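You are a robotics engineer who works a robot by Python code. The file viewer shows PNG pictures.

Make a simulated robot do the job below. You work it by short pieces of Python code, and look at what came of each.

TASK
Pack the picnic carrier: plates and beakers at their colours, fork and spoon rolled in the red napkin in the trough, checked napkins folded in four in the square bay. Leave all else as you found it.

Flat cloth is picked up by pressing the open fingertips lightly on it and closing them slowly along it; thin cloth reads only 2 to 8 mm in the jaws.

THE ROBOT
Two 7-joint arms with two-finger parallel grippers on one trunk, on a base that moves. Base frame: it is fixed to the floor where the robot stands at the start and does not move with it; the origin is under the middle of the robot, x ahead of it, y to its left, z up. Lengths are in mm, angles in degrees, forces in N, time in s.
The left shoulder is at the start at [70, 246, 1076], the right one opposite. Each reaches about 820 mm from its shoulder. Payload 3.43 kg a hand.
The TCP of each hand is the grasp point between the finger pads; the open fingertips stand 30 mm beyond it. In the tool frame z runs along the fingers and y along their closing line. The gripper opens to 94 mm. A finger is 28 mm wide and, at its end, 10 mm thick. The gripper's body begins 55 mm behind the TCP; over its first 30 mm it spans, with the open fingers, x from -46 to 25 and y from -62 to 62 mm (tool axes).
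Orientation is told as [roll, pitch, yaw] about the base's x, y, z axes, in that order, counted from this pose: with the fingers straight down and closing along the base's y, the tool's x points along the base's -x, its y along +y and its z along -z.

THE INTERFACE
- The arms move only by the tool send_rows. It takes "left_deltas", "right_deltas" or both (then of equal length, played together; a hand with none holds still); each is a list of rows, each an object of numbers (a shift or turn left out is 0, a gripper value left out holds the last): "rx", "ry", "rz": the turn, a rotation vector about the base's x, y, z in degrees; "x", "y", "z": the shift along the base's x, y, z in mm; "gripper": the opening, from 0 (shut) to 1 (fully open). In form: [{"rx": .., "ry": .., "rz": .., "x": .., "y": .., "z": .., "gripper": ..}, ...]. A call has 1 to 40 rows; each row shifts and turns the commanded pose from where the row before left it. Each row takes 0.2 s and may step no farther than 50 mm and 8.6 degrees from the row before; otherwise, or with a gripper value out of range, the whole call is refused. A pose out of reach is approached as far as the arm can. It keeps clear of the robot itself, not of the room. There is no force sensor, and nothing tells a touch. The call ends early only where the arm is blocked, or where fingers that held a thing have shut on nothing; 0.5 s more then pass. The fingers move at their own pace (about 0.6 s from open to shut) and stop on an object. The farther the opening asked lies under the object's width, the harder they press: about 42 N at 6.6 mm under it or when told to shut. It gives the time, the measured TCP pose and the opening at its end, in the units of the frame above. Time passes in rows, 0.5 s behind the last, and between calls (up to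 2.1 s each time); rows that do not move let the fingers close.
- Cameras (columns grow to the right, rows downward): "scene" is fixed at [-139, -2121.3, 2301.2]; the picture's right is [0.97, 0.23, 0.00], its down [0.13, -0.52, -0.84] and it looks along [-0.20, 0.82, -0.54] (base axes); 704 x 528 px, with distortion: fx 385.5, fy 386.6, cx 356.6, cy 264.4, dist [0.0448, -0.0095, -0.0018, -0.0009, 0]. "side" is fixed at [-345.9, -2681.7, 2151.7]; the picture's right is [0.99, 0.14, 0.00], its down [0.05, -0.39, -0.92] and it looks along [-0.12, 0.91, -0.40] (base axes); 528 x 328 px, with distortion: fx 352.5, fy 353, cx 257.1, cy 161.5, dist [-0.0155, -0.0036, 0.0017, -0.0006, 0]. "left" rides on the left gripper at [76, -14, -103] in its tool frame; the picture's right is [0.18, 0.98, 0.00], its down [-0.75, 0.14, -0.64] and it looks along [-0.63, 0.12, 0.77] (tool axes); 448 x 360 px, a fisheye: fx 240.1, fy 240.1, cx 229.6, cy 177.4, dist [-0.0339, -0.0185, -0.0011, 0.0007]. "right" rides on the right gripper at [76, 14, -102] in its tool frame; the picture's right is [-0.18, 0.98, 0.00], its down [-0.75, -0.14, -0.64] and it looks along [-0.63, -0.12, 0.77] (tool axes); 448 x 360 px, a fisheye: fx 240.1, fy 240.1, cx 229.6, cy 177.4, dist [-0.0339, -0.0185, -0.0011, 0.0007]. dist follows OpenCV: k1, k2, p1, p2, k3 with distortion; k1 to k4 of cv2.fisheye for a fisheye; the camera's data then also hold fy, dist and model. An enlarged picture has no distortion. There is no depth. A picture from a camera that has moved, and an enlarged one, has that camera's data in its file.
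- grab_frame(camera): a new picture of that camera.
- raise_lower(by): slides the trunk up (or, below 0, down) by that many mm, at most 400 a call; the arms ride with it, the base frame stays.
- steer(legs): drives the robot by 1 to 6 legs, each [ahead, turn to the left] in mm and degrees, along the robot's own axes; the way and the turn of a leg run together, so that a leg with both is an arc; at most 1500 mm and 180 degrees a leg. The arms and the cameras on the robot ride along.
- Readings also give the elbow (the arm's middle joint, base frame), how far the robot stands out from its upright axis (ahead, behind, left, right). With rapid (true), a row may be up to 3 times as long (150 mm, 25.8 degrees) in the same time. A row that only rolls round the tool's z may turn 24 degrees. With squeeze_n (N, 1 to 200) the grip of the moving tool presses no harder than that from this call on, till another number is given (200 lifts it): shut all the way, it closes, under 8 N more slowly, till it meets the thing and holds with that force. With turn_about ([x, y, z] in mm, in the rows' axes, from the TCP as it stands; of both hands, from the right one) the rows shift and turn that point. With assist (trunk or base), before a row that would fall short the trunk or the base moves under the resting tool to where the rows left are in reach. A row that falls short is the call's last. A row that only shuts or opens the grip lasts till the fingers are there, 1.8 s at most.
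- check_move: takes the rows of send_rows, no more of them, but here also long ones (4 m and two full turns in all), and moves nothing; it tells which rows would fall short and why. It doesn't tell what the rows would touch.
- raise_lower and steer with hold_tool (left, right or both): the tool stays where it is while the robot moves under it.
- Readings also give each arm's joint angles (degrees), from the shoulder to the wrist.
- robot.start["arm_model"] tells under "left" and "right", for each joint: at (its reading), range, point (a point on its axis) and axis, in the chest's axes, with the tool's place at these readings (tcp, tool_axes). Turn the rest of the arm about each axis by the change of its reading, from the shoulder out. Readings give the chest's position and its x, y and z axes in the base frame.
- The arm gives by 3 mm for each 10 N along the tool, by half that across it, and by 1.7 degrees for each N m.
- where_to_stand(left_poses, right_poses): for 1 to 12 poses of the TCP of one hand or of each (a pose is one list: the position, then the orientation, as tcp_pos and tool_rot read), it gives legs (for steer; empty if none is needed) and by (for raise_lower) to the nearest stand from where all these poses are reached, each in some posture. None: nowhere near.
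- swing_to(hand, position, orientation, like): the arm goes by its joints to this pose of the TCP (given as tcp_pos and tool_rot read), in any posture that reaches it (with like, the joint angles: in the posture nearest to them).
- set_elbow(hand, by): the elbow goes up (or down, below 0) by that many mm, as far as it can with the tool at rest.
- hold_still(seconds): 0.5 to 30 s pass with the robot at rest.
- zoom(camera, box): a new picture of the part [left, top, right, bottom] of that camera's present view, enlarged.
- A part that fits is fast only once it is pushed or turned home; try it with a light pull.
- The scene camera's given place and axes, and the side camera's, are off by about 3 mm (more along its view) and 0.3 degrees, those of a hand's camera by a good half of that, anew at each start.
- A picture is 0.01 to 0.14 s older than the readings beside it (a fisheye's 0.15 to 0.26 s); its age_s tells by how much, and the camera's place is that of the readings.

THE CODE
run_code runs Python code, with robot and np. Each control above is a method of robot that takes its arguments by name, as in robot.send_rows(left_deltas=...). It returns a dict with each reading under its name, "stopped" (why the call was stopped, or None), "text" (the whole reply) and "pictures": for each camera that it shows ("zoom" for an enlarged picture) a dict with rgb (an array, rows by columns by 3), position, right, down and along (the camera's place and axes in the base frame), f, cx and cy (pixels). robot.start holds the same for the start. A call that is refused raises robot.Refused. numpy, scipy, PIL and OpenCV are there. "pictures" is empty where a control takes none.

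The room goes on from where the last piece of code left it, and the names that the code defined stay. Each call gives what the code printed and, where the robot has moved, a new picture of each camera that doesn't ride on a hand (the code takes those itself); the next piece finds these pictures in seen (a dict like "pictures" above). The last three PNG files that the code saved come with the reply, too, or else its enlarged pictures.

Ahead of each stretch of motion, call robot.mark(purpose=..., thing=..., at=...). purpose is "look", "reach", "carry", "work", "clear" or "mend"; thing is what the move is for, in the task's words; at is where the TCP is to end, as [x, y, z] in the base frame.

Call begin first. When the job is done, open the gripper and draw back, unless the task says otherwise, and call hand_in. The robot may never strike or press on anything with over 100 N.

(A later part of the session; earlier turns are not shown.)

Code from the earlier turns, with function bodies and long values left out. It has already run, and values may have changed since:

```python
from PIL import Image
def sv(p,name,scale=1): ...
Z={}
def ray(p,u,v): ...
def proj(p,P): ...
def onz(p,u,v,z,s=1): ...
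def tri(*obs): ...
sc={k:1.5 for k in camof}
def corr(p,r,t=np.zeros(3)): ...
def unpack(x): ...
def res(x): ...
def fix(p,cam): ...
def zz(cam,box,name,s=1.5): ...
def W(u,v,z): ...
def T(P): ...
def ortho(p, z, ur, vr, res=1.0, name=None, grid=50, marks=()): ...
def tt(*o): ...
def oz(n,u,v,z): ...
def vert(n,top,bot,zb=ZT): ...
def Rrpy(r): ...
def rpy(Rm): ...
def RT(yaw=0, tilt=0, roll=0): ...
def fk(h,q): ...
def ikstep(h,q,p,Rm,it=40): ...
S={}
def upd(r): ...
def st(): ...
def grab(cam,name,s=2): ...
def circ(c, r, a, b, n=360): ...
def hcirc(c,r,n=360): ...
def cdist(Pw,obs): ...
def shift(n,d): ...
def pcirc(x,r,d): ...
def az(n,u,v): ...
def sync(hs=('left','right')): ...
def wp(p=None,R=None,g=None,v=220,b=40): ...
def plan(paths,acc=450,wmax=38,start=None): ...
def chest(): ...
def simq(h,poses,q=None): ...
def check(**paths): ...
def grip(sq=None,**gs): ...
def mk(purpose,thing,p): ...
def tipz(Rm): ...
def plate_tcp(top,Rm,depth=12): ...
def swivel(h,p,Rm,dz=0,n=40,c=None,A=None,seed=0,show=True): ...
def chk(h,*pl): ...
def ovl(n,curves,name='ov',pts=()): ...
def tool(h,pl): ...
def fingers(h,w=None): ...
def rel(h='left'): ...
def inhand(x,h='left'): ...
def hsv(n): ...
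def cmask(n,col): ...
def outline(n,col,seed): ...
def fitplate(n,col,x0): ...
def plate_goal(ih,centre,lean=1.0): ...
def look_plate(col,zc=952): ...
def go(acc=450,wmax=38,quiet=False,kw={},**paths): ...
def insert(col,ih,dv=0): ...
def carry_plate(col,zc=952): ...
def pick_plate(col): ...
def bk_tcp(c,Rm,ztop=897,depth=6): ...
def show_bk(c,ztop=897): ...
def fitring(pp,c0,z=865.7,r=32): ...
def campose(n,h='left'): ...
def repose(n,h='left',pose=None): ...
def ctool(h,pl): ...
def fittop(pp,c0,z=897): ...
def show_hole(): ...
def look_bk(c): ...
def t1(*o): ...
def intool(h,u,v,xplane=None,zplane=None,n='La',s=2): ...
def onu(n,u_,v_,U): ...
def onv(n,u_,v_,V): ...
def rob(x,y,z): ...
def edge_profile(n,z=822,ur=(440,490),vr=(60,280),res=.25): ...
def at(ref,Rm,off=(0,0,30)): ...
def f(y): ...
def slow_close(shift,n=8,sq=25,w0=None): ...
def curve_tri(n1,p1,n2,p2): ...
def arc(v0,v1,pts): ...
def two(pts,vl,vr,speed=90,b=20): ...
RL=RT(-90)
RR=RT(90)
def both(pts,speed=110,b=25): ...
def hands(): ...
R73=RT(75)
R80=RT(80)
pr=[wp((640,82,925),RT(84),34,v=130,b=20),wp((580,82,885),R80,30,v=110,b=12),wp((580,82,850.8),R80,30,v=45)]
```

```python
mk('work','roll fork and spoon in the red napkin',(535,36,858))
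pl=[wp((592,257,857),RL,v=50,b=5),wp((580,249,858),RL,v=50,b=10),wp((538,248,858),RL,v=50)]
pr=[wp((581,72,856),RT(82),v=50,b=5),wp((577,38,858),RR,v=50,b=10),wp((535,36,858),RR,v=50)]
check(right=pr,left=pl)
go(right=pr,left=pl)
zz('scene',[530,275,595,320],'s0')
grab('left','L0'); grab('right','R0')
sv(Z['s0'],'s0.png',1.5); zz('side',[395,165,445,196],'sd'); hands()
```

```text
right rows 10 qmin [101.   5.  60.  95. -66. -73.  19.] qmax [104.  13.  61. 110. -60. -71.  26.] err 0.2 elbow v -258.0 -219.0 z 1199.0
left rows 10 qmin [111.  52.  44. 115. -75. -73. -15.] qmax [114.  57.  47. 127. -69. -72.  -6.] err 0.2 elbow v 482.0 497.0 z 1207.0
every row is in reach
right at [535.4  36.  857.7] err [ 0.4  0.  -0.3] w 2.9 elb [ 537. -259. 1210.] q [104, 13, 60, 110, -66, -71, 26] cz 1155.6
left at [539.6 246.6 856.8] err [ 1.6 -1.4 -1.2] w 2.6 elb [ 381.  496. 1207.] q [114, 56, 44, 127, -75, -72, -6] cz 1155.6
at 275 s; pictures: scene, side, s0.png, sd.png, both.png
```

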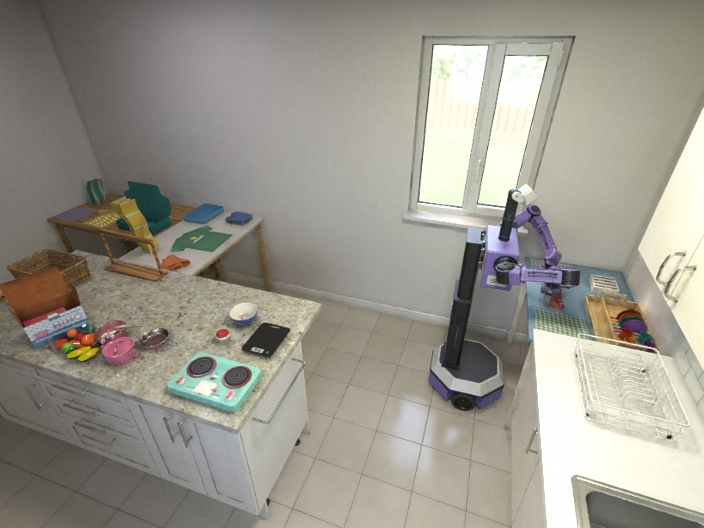

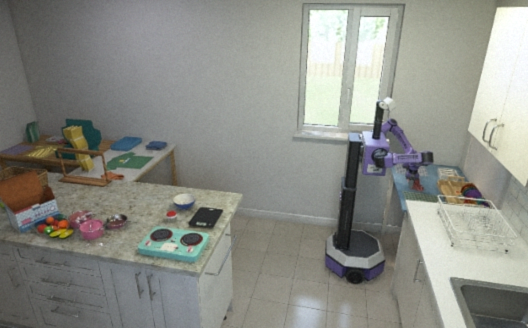

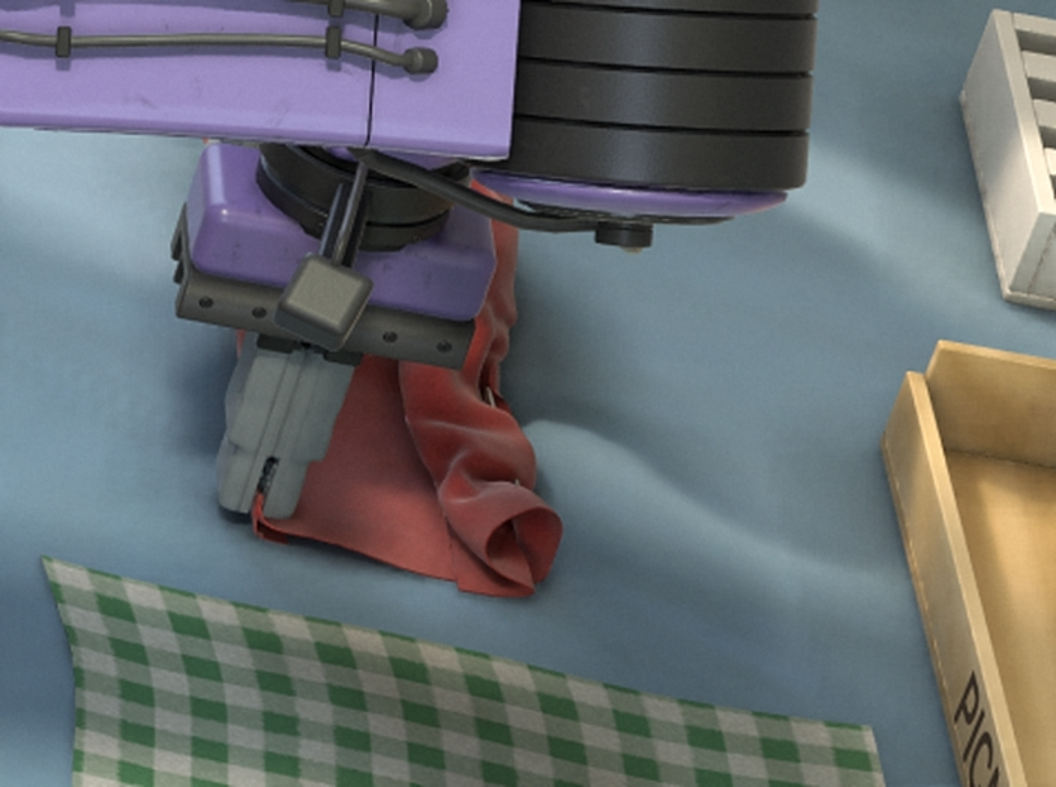

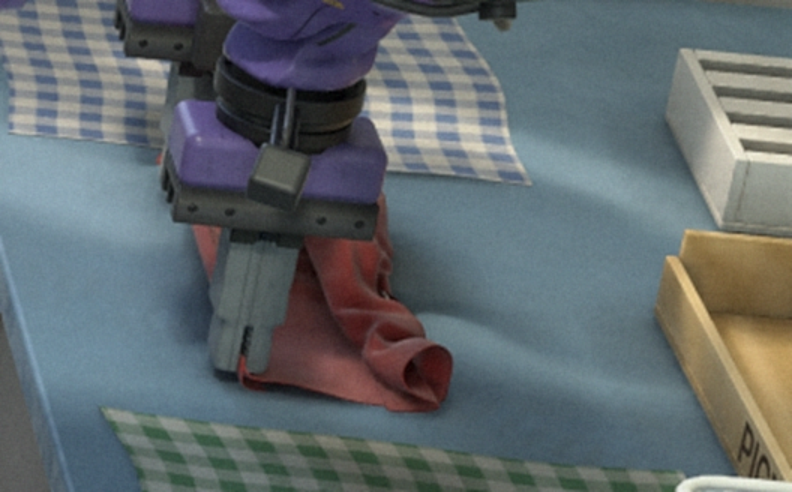

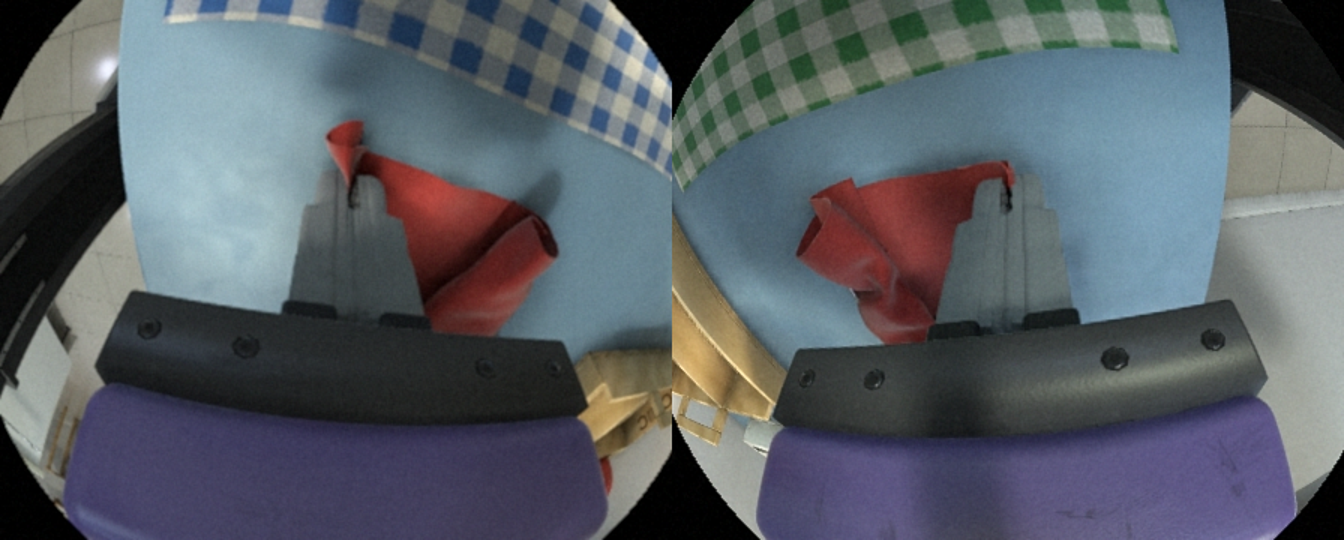

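```python
for n,h in (('L0','left'),('R0','right')): repose(n,h,(np.array(S[h+'_tcp_pos']),Rrpy(S[h+'_tool_rot'])))
a=ortho(Z['L0'],823,(510,720),(170,310),0.3,'oa',grid=20)
b=ortho(Z['R0'],823,(510,720),(-10,130),0.3,'ob',grid=20)
Image.fromarray(np.hstack([np.array(Image.open('oa.png')),np.array(Image.open('ob.png'))])).save('o1.png')
a=ortho(Z['L0'],840,(510,720),(170,310),0.3,'oa',grid=20)
b=ortho(Z['R0'],840,(510,720),(-10,130),0.3,'ob',grid=20)
Image.fromarray(np.hstack([np.array(Image.open('oa.png')),np.array(Image.open('ob.png'))])).save('o2.png')
ortho(Z['s0'],830,(510,720),(-10,300),0.35,'o3',grid=20); 
Image.open('o1.png').save('o1b.png');Image.open('o2.png').save('o2b.png');Image.open('o3.png').save('o3b.png')
```

```text
at 275 s; pictures: o1b.png, o2b.png, o3b.png
```

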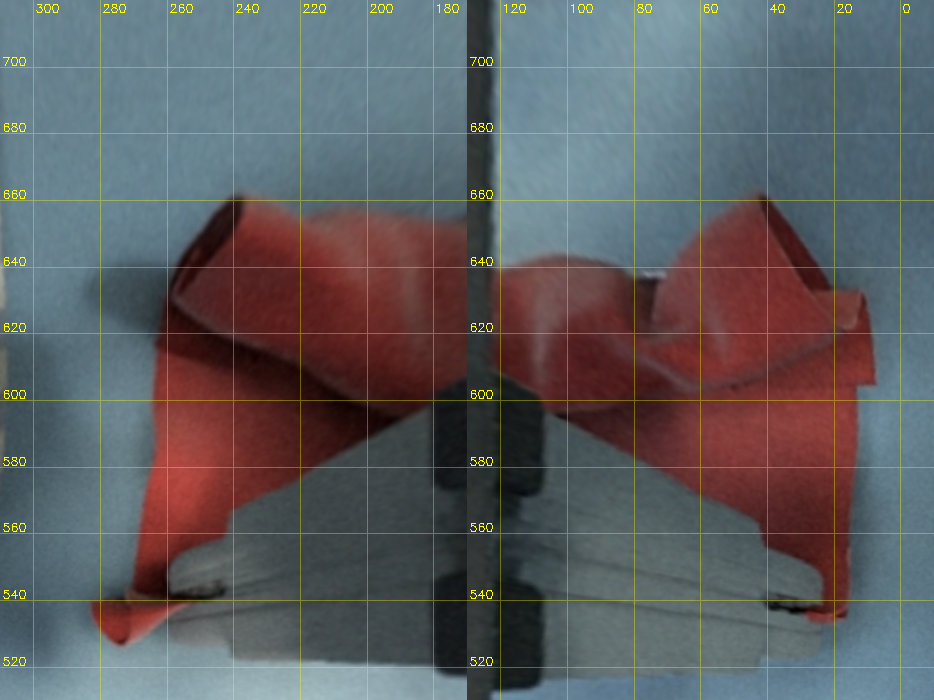

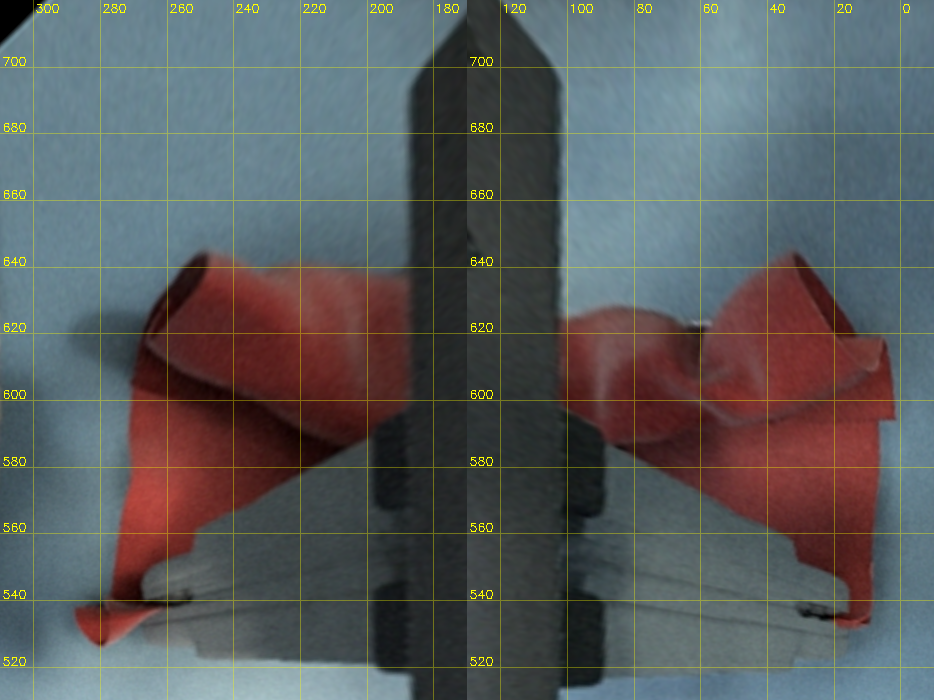

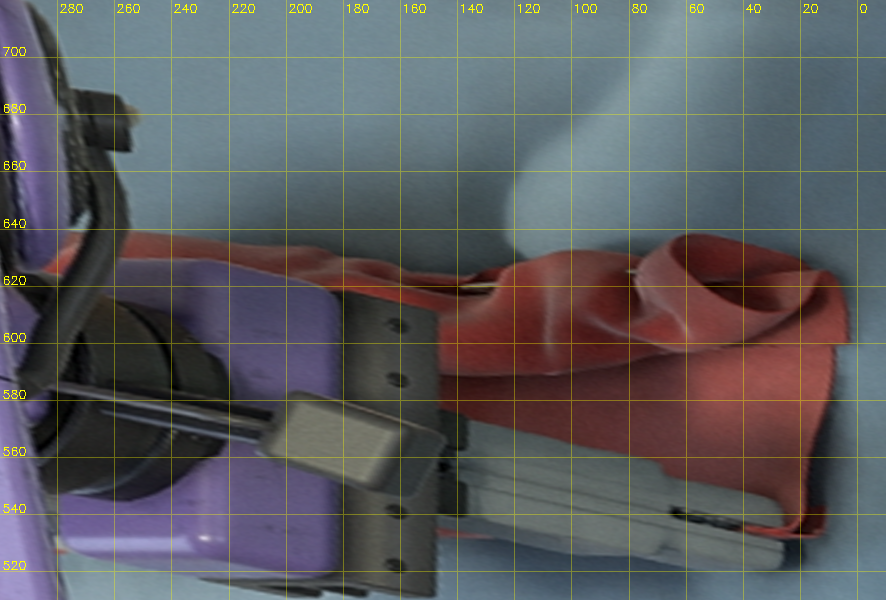

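```python
P=two([(545,848,0),(565,870,-4),(595,882,-10),(622,878,-17),(642,864,-23)],248,36,speed=60,b=10)
check(**P)
P2=two([(545,848,0),(565,870,-4),(595,882,-10),(622,878,-17),(642,864,-23),(660,846,-28),(685,842,-28)],248,36,speed=60,b=10)
check(**P2)
```

```text
left rows 13 qmin [106.  33.  44.  81. -73. -99. -27.] qmax [118.  57.  52. 127. -27. -74.  -7.] err 0.2 elbow v 407.0 497.0 z 1207.0
right rows 13 qmin [  94.    7.   61.   66.  -65. -101.   -3.] qmax [106.  15.  68. 110. -26. -72.  25.] err 0.1 elbow v -269.0 -226.0 z 1165.0
every row is in reach
left rows 18 qmin [  96.   21.   44.   57.  -73. -110.  -32.] qmax [118.  57.  53. 127. -17. -74.  -7.] err 0.1 elbow v 354.0 497.0 z 1167.0
right rows 18 qmin [  85.   -6.   61.   35.  -65. -117.  -10.] qmax [106.  15.  68. 110. -17. -72.  25.] err 0.1 elbow v -269.0 -162.0 z 1121.0
every row is in reach
at 275 s; pictures: scene, side
```

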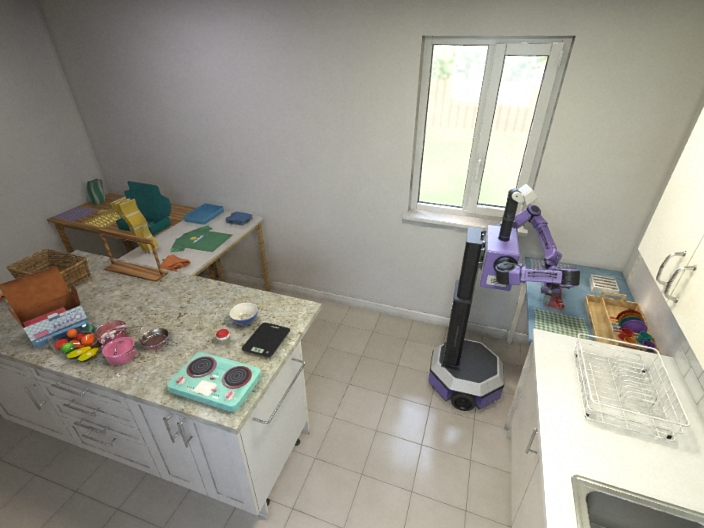

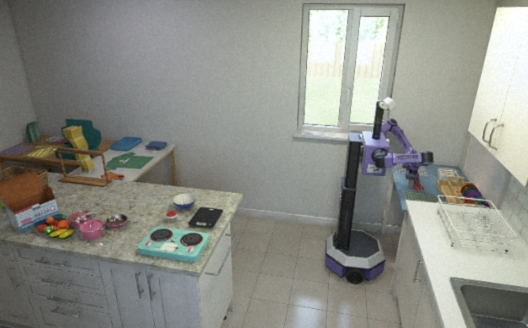

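```python
mk('work','roll fork and spoon in the red napkin',(654,36,892))
go(**P)
zz('scene',[545,282,590,318],'s0')
grab('left','L0'); grab('right','R0')
sv(Z['s0'],'s0.png',1.5); zz('side',[402,170,438,196],'sd'); hands()
```

```text
left at [655.1 246.8 890.9] err [ 1.4 -1.2 -0.7] w 2.6 elb [ 469.  405. 1207.] q [105, 32, 51, 81, -26, -99, -27] cz 1156.7
right at [652.9  35.8 891.1] err [-0.8 -0.2 -0.5] w 2.9 elb [ 541. -226. 1168.] q [94, 7, 66, 66, -25, -100, -4] cz 1156.7
at 278 s; pictures: scene, side, s0.png, sd.png, both.png
```

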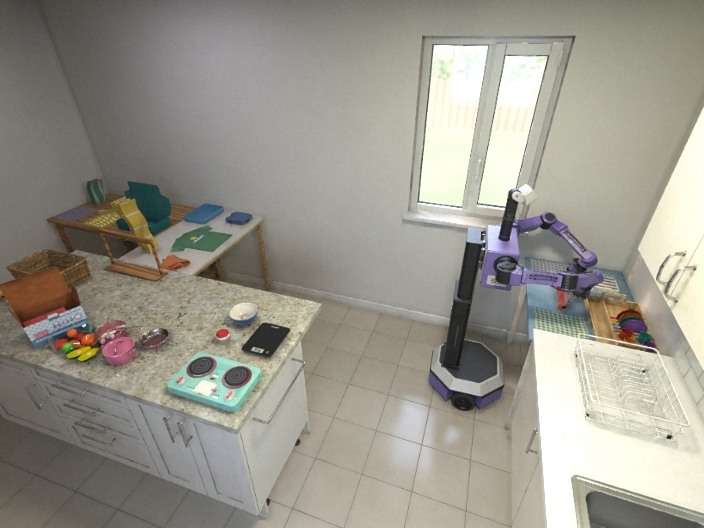

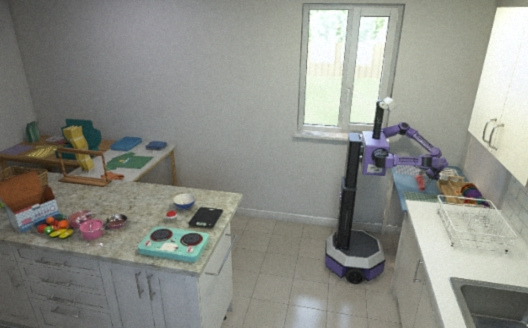

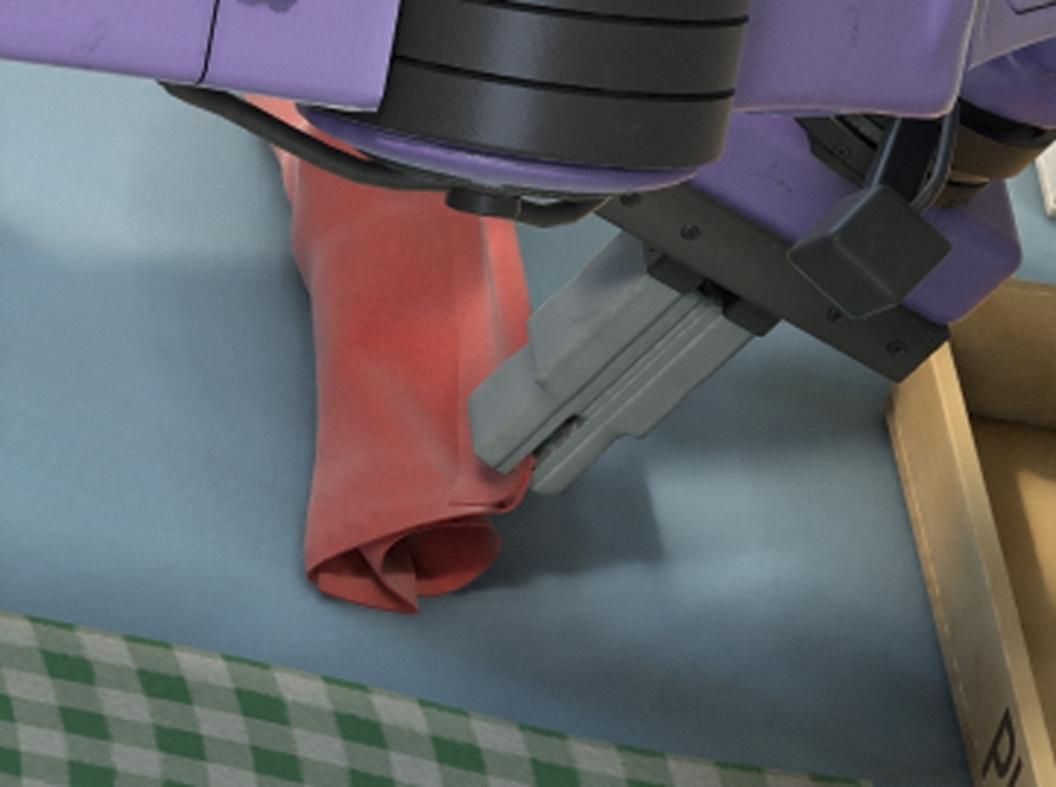

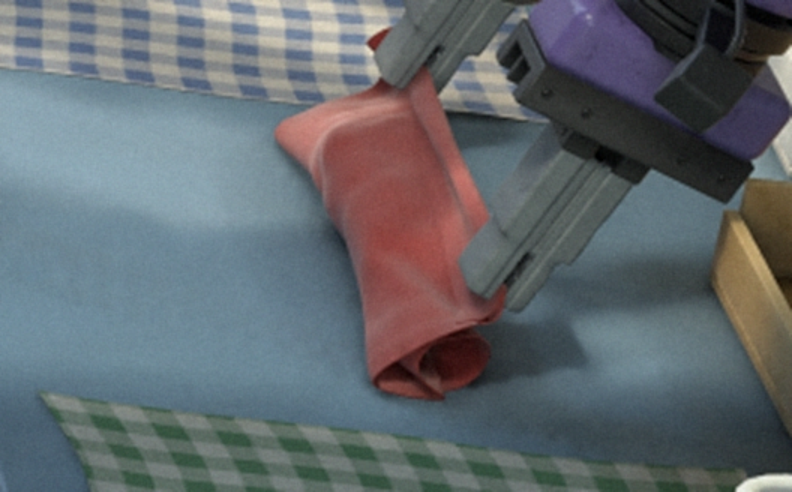

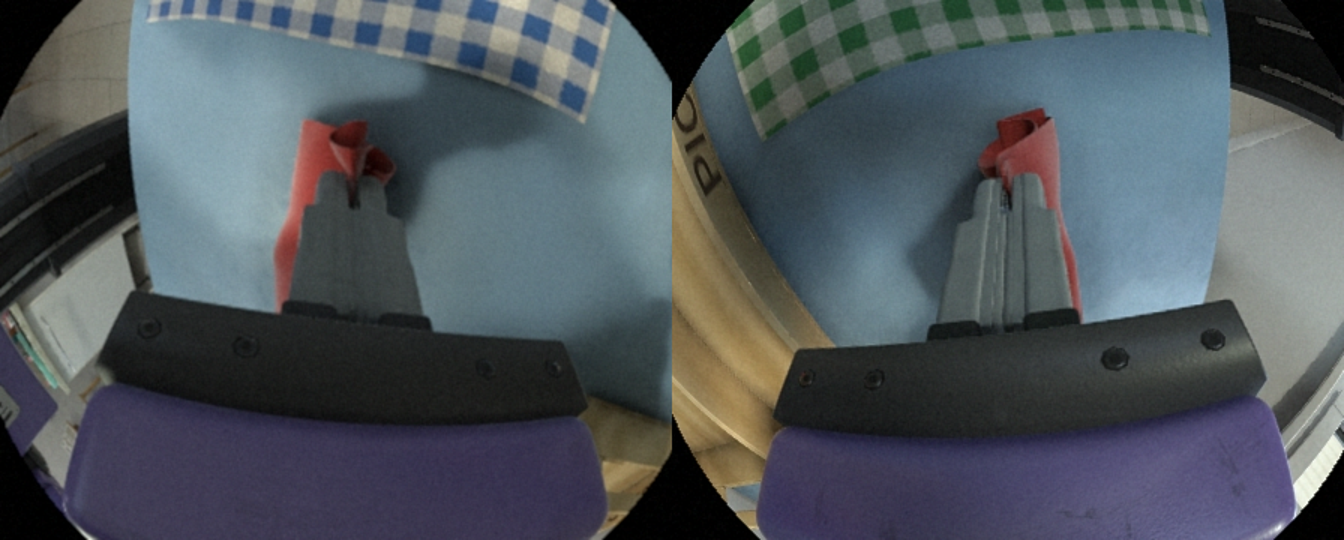

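```python
P=two([(654,855,-26),(662,842,-28)],248,36,speed=35,b=6)
mk('work','roll fork and spoon in the red napkin',(676,36,868))
go(**P)
zz('scene',[545,282,590,318],'s0')
zz('side',[402,170,438,196],'sd')
```

```text
left at [677.6 247.1 868. ] err [ 1.5 -0.9 -0.5] w 2.6 elb [ 490.  372. 1180.] q [99, 25, 51, 66, -19, -106, -31] cz 1156.7
right at [676.1  35.6 868.6] err [ 0.  -0.4  0.1] w 2.9 elb [ 538. -191. 1137.] q [88, 0, 66, 49, -18, -109, -8] cz 1156.7
at 281 s; pictures: scene, side, s0.png, sd.png
```

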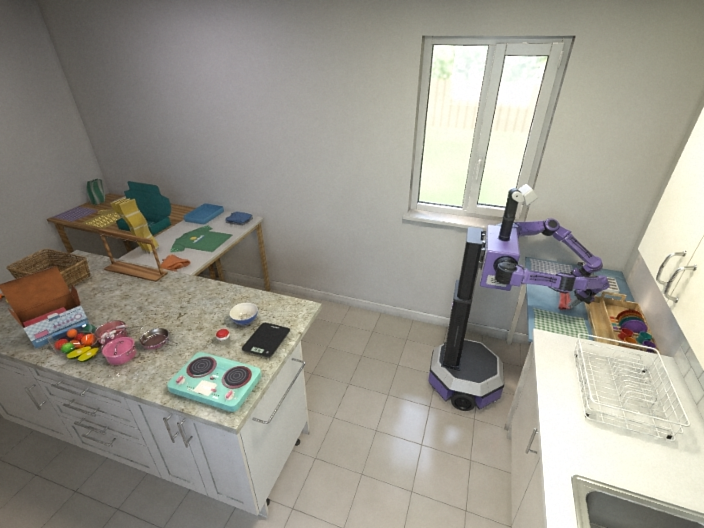

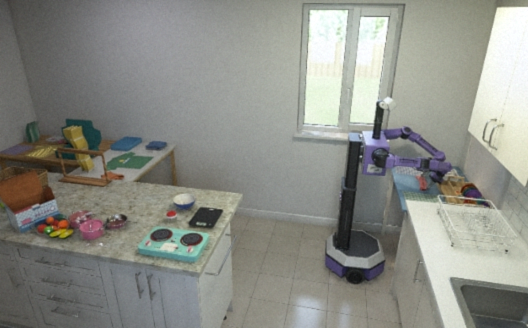

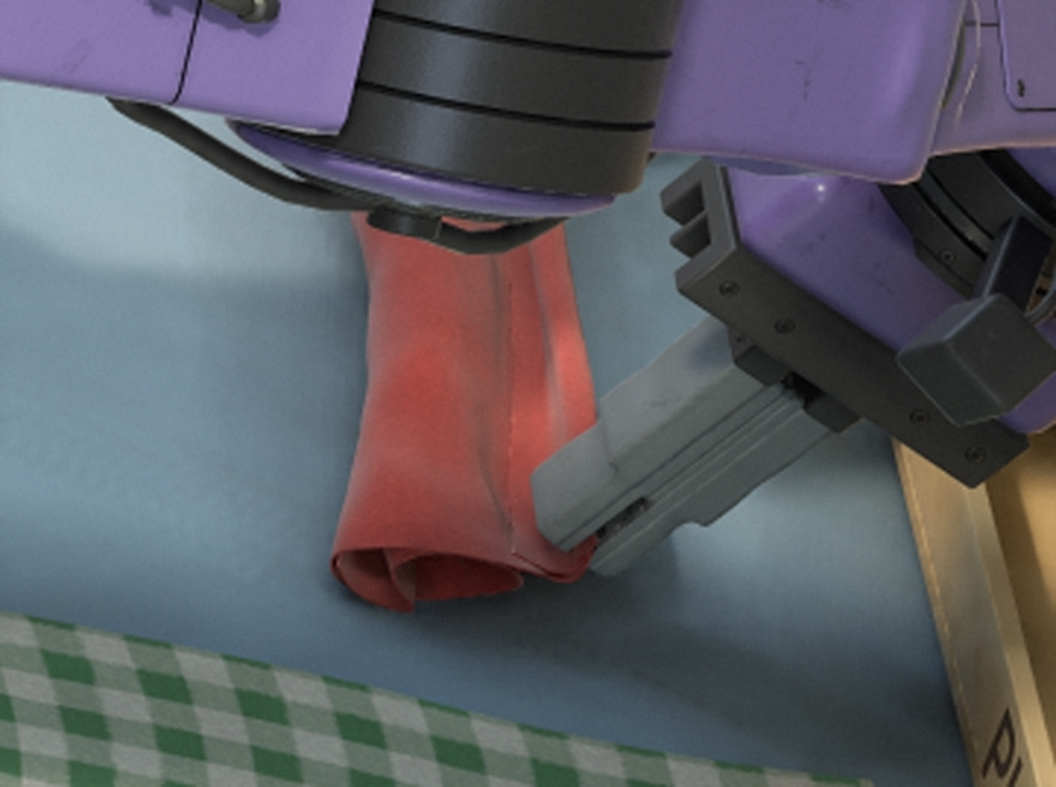

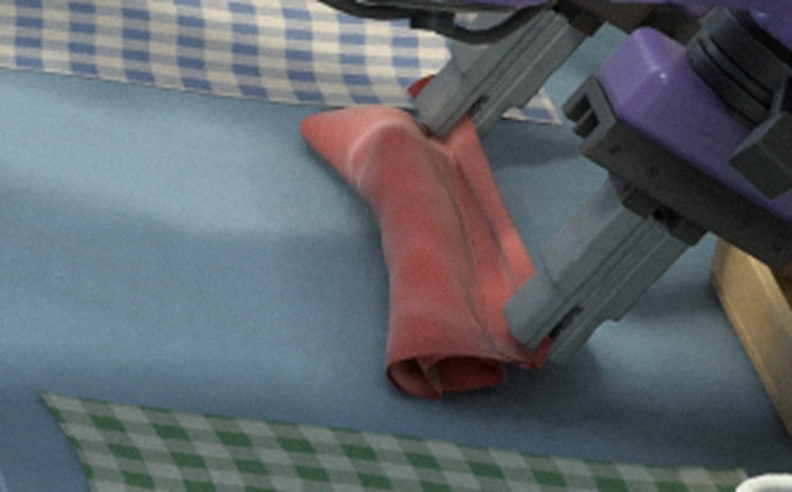

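```python
a,c=RT(-90,0,-28),RT(90,0,28)
a2,c2=RT(-90,0,-20),RT(90,0,20)
pl=[wp(at((664,248,837),a),a,v=20,b=0),wp(at((670,248,836),a),a,22,v=8,b=0),wp(at((686,248,846),a2),a2,24,v=60,b=8),wp(at((680,262,885),RT(-90,0,-8)),RT(-90,0,-8),30,v=90,b=20),wp((640,300,945),RL,40,v=120)]
pr=[wp(at((664,36,837),c),c,v=20,b=0),wp(at((670,36,836),c),c,22,v=8,b=0),wp(at((686,36,846),c2),c2,24,v=60,b=8),wp(at((680,50,885),RT(90,0,8)),RT(90,0,8),40,v=90,b=20),wp((640,120,935),RR,64,v=120)]
check(left=pl,right=pr)
```

```text
left rows 15 qmin [  97.   23.   47.   63.  -52. -106.  -32.] qmax [122.  54.  52. 107. -19. -83. -25.] err 0.0 elbow v 366.0 486.0 z 1174.0
right rows 15 qmin [  87.   -3.   64.   44.  -42. -111.  -10.] qmax [107.   5.  66.  77. -18. -83.   8.] err 0.1 elbow v -217.0 -179.0 z 1130.0
every row is in reach
at 281 s; pictures: scene, side
```

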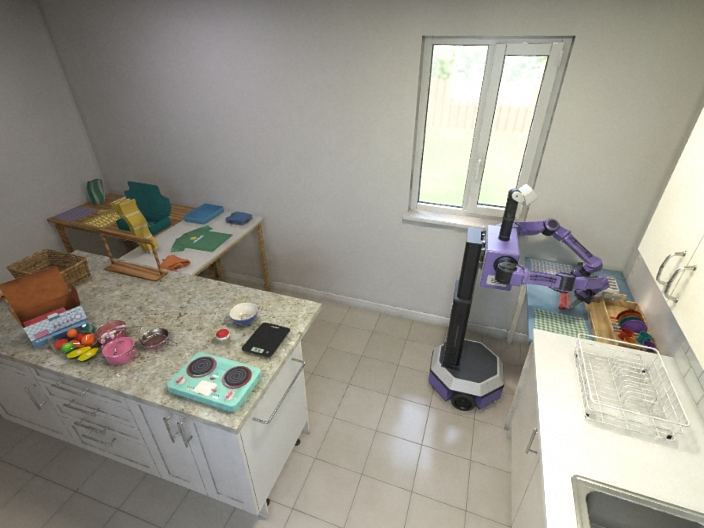

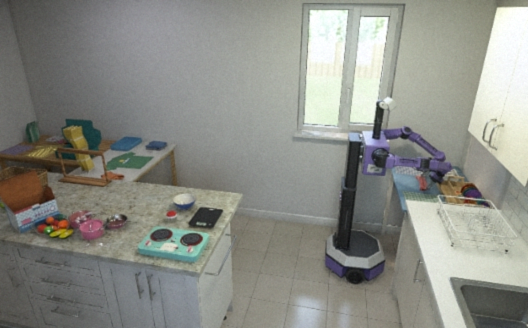

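```python
mk('clear','red napkin',(640,120,935))
go(left=pl,right=pr)
zz('scene',[545,278,595,318],'s0')
grab('left','L0'); grab('right','R0')
sv(Z['s0'],'s0.png',1.5); zz('side',[402,170,438,196],'sd'); hands()
```

```text
left at [641.5 300.  943.9] err [ 1.5 -0.  -1.1] w 39.7 elb [ 383.  486. 1239.] q [122, 54, 48, 107, -52, -84, -25] cz 1156.3
right at [639.5 119.5 934.7] err [-0.5 -0.5 -0.3] w 65.0 elb [ 529. -182. 1223.] q [106, -2, 66, 77, -44, -84, 9] cz 1156.3
at 285 s; pictures: scene, side, s0.png, sd.png, both.png
```

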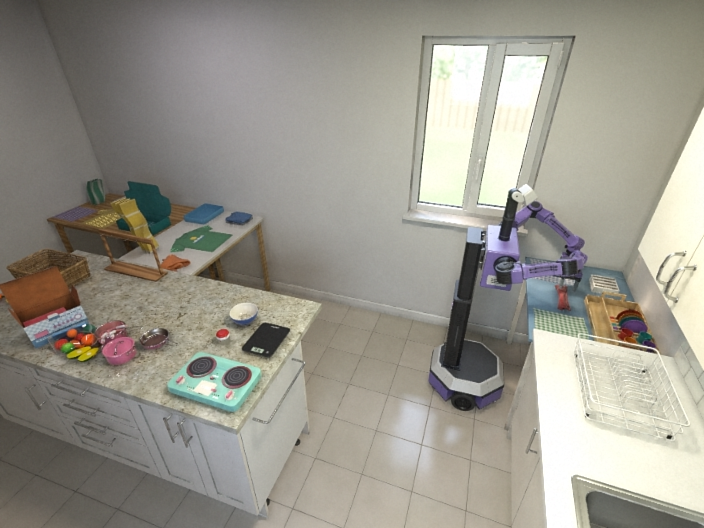

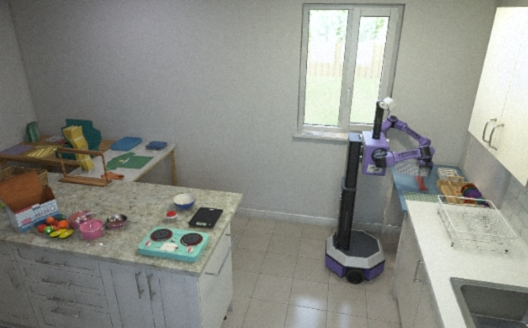

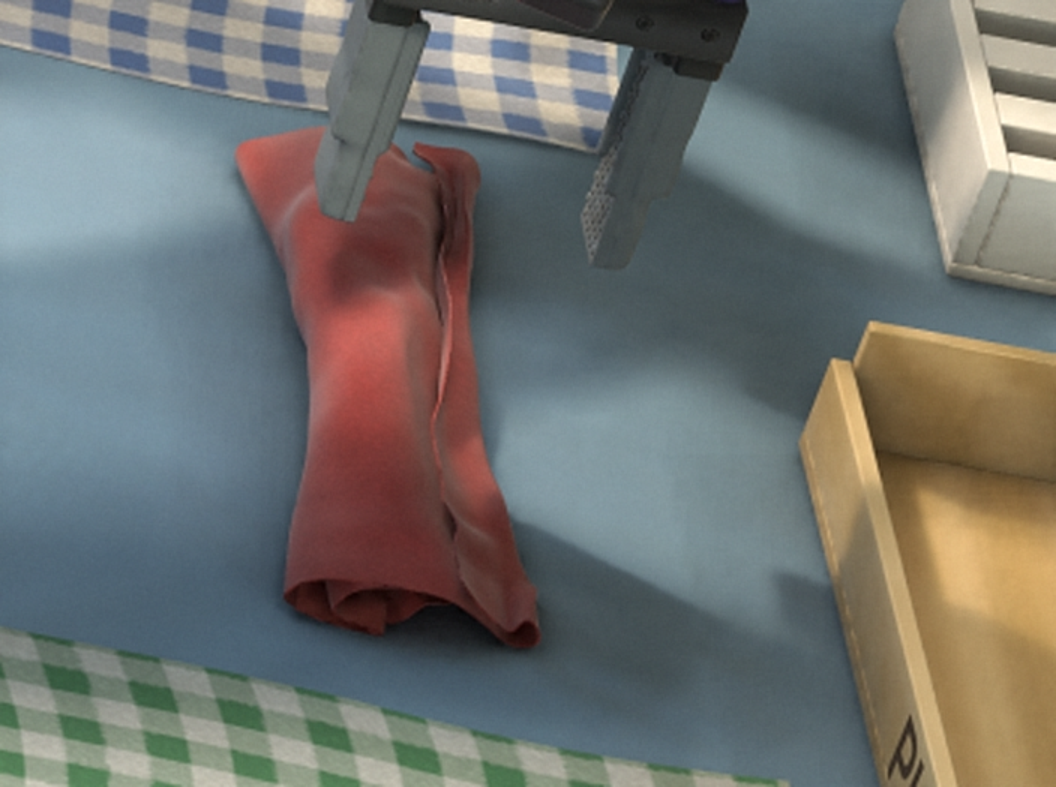

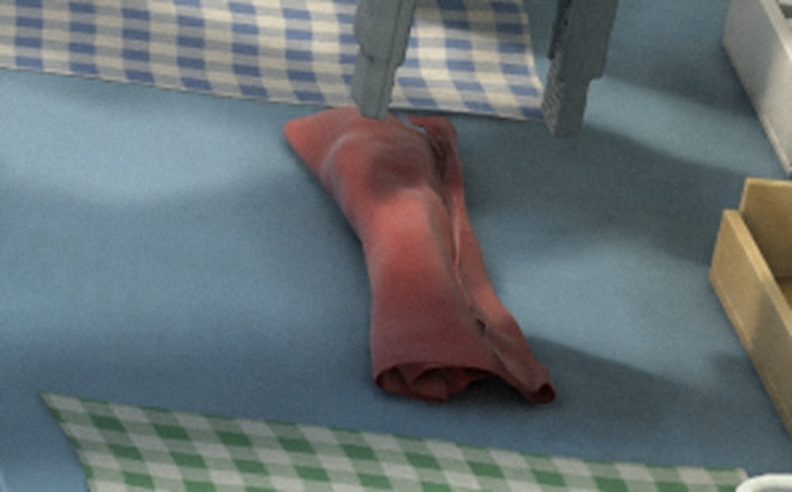

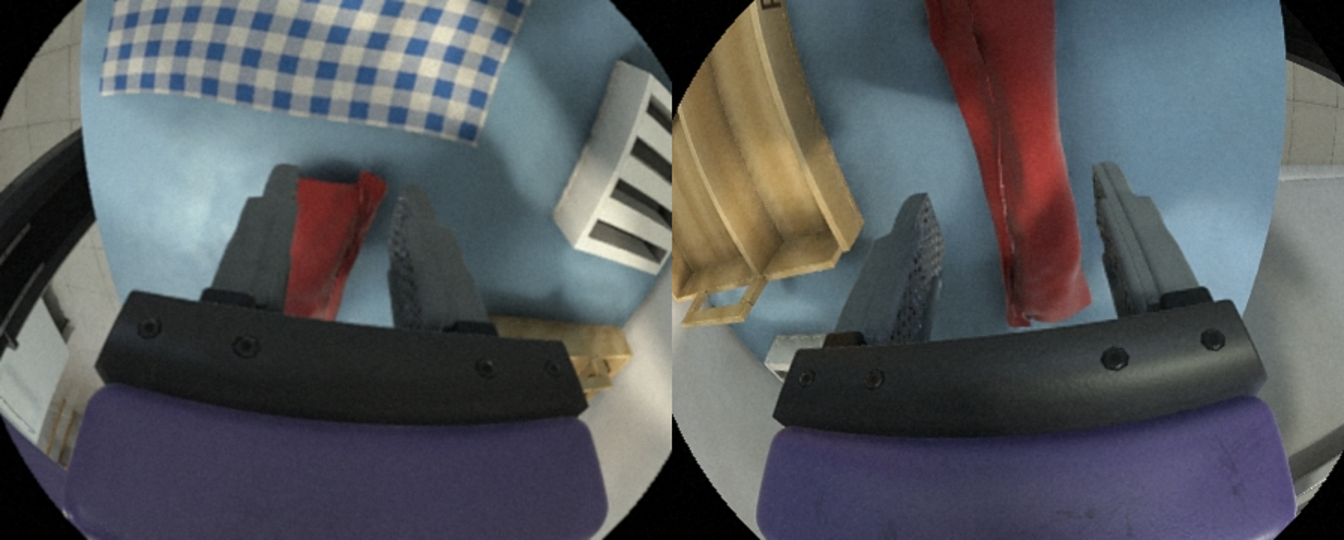

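```python
for n,h in (('L0','left'),('R0','right')): repose(n,h,(np.array(S[h+'_tcp_pos']),Rrpy(S[h+'_tool_rot'])))
ortho(Z['R0'],828,(560,720),(-10,320),0.35,'ob',grid=20)
ortho(Z['s0'],828,(560,720),(-10,320),0.35,'oa',grid=20)
ortho(Z['L0'],828,(560,720),(-10,320),0.35,'oc',grid=20)
Image.fromarray(np.vstack([np.array(Image.open(n+'.png')) for n in ('ob','oa','oc')])).save('o1.png')
for v in (0,-30,-60):
    check(right=[wp((640,145,900),RR),wp((720,60,930),RR),wp((798,v,920),RR),wp((798,v,868),RR)])
```

```text
right rows 10 qmin [ 90.  -6.  65.  43. -46. -91. -22.] qmax [105.   4.  66.  75. -43. -83.   9.] err 0.1 elbow v -213.0 -162.0 z 1143.0
every row is in reach
right rows 11 qmin [ 91.  -6.  65.  49. -47. -90. -23.] qmax [105.   8.  66.  75. -44. -83.   9.] err 0.1 elbow v -234.0 -163.0 z 1151.0
every row is in reach
right rows 11 qmin [ 92.  -6.  65.  54. -48. -90. -23.] qmax [105.  13.  66.  75. -44. -83.   9.] err 0.1 elbow v -259.0 -162.0 z 1156.0
every row is in reach
at 285 s; pictures: scene, side, oa.png, oc.png, o1.png
```

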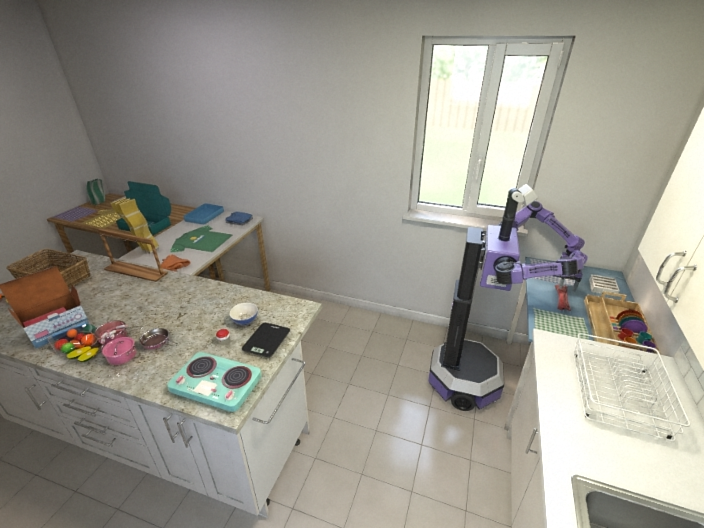

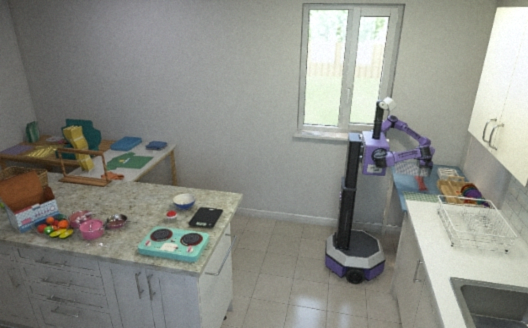

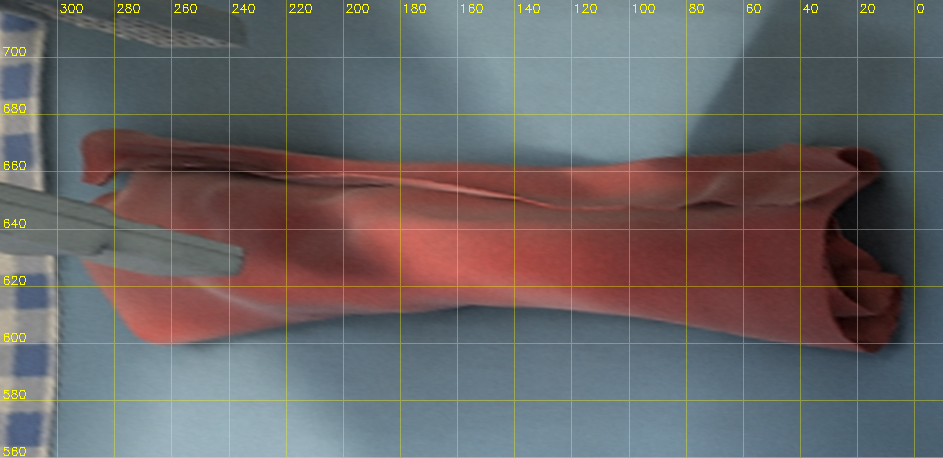

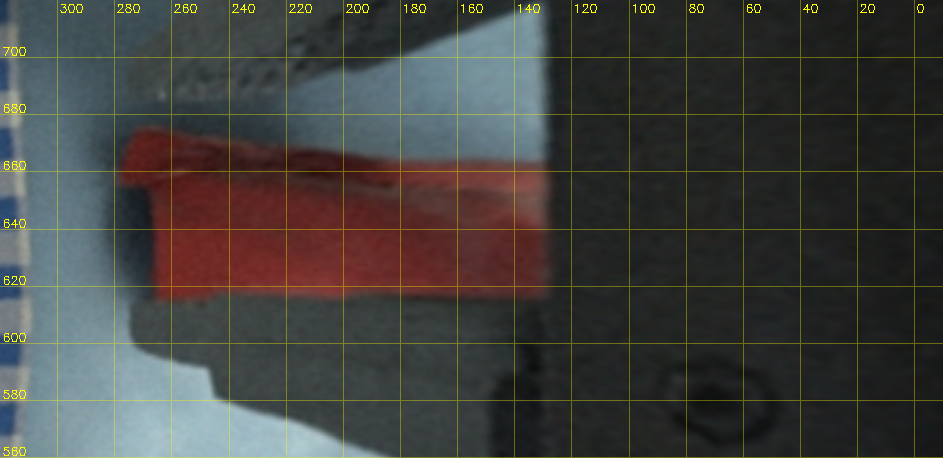

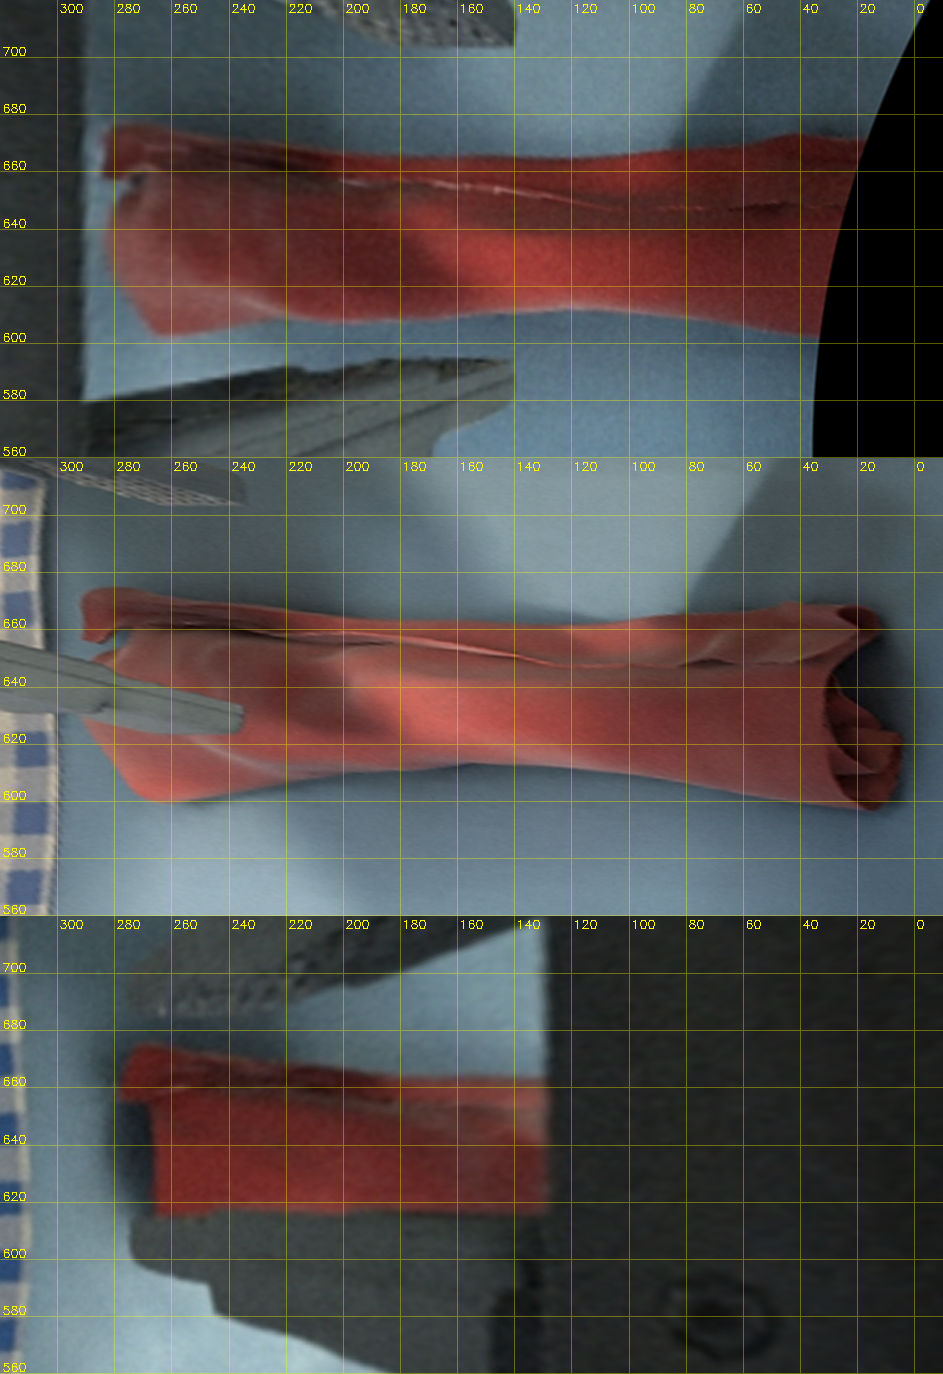

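```python
mk('reach','fork and spoon rolled in the red napkin',(637,138,850.9))
pr=[wp((637,138,895),RR,65,v=100,b=12),wp((637,138,850.9),RR,65,v=50)]
go(right=pr)
grab('right','R0')
slow_close(dict(right=(-5,0,0)),n=10,sq=25)
zz('scene',[545,278,595,318],'s0')
grab('right','R1')
```

```text
right at [637.1 137.6 850. ] err [ 0.1 -0.4 -0.9] w 65.0 elb [ 530. -152. 1173.] q [96, -8, 61, 69, -51, -77, 7] cz 1156.3
right width 8.0 at [632.2 137.5 850.1] None
at 291 s; pictures: scene, side, R0.png, s0.png, R1.png
```

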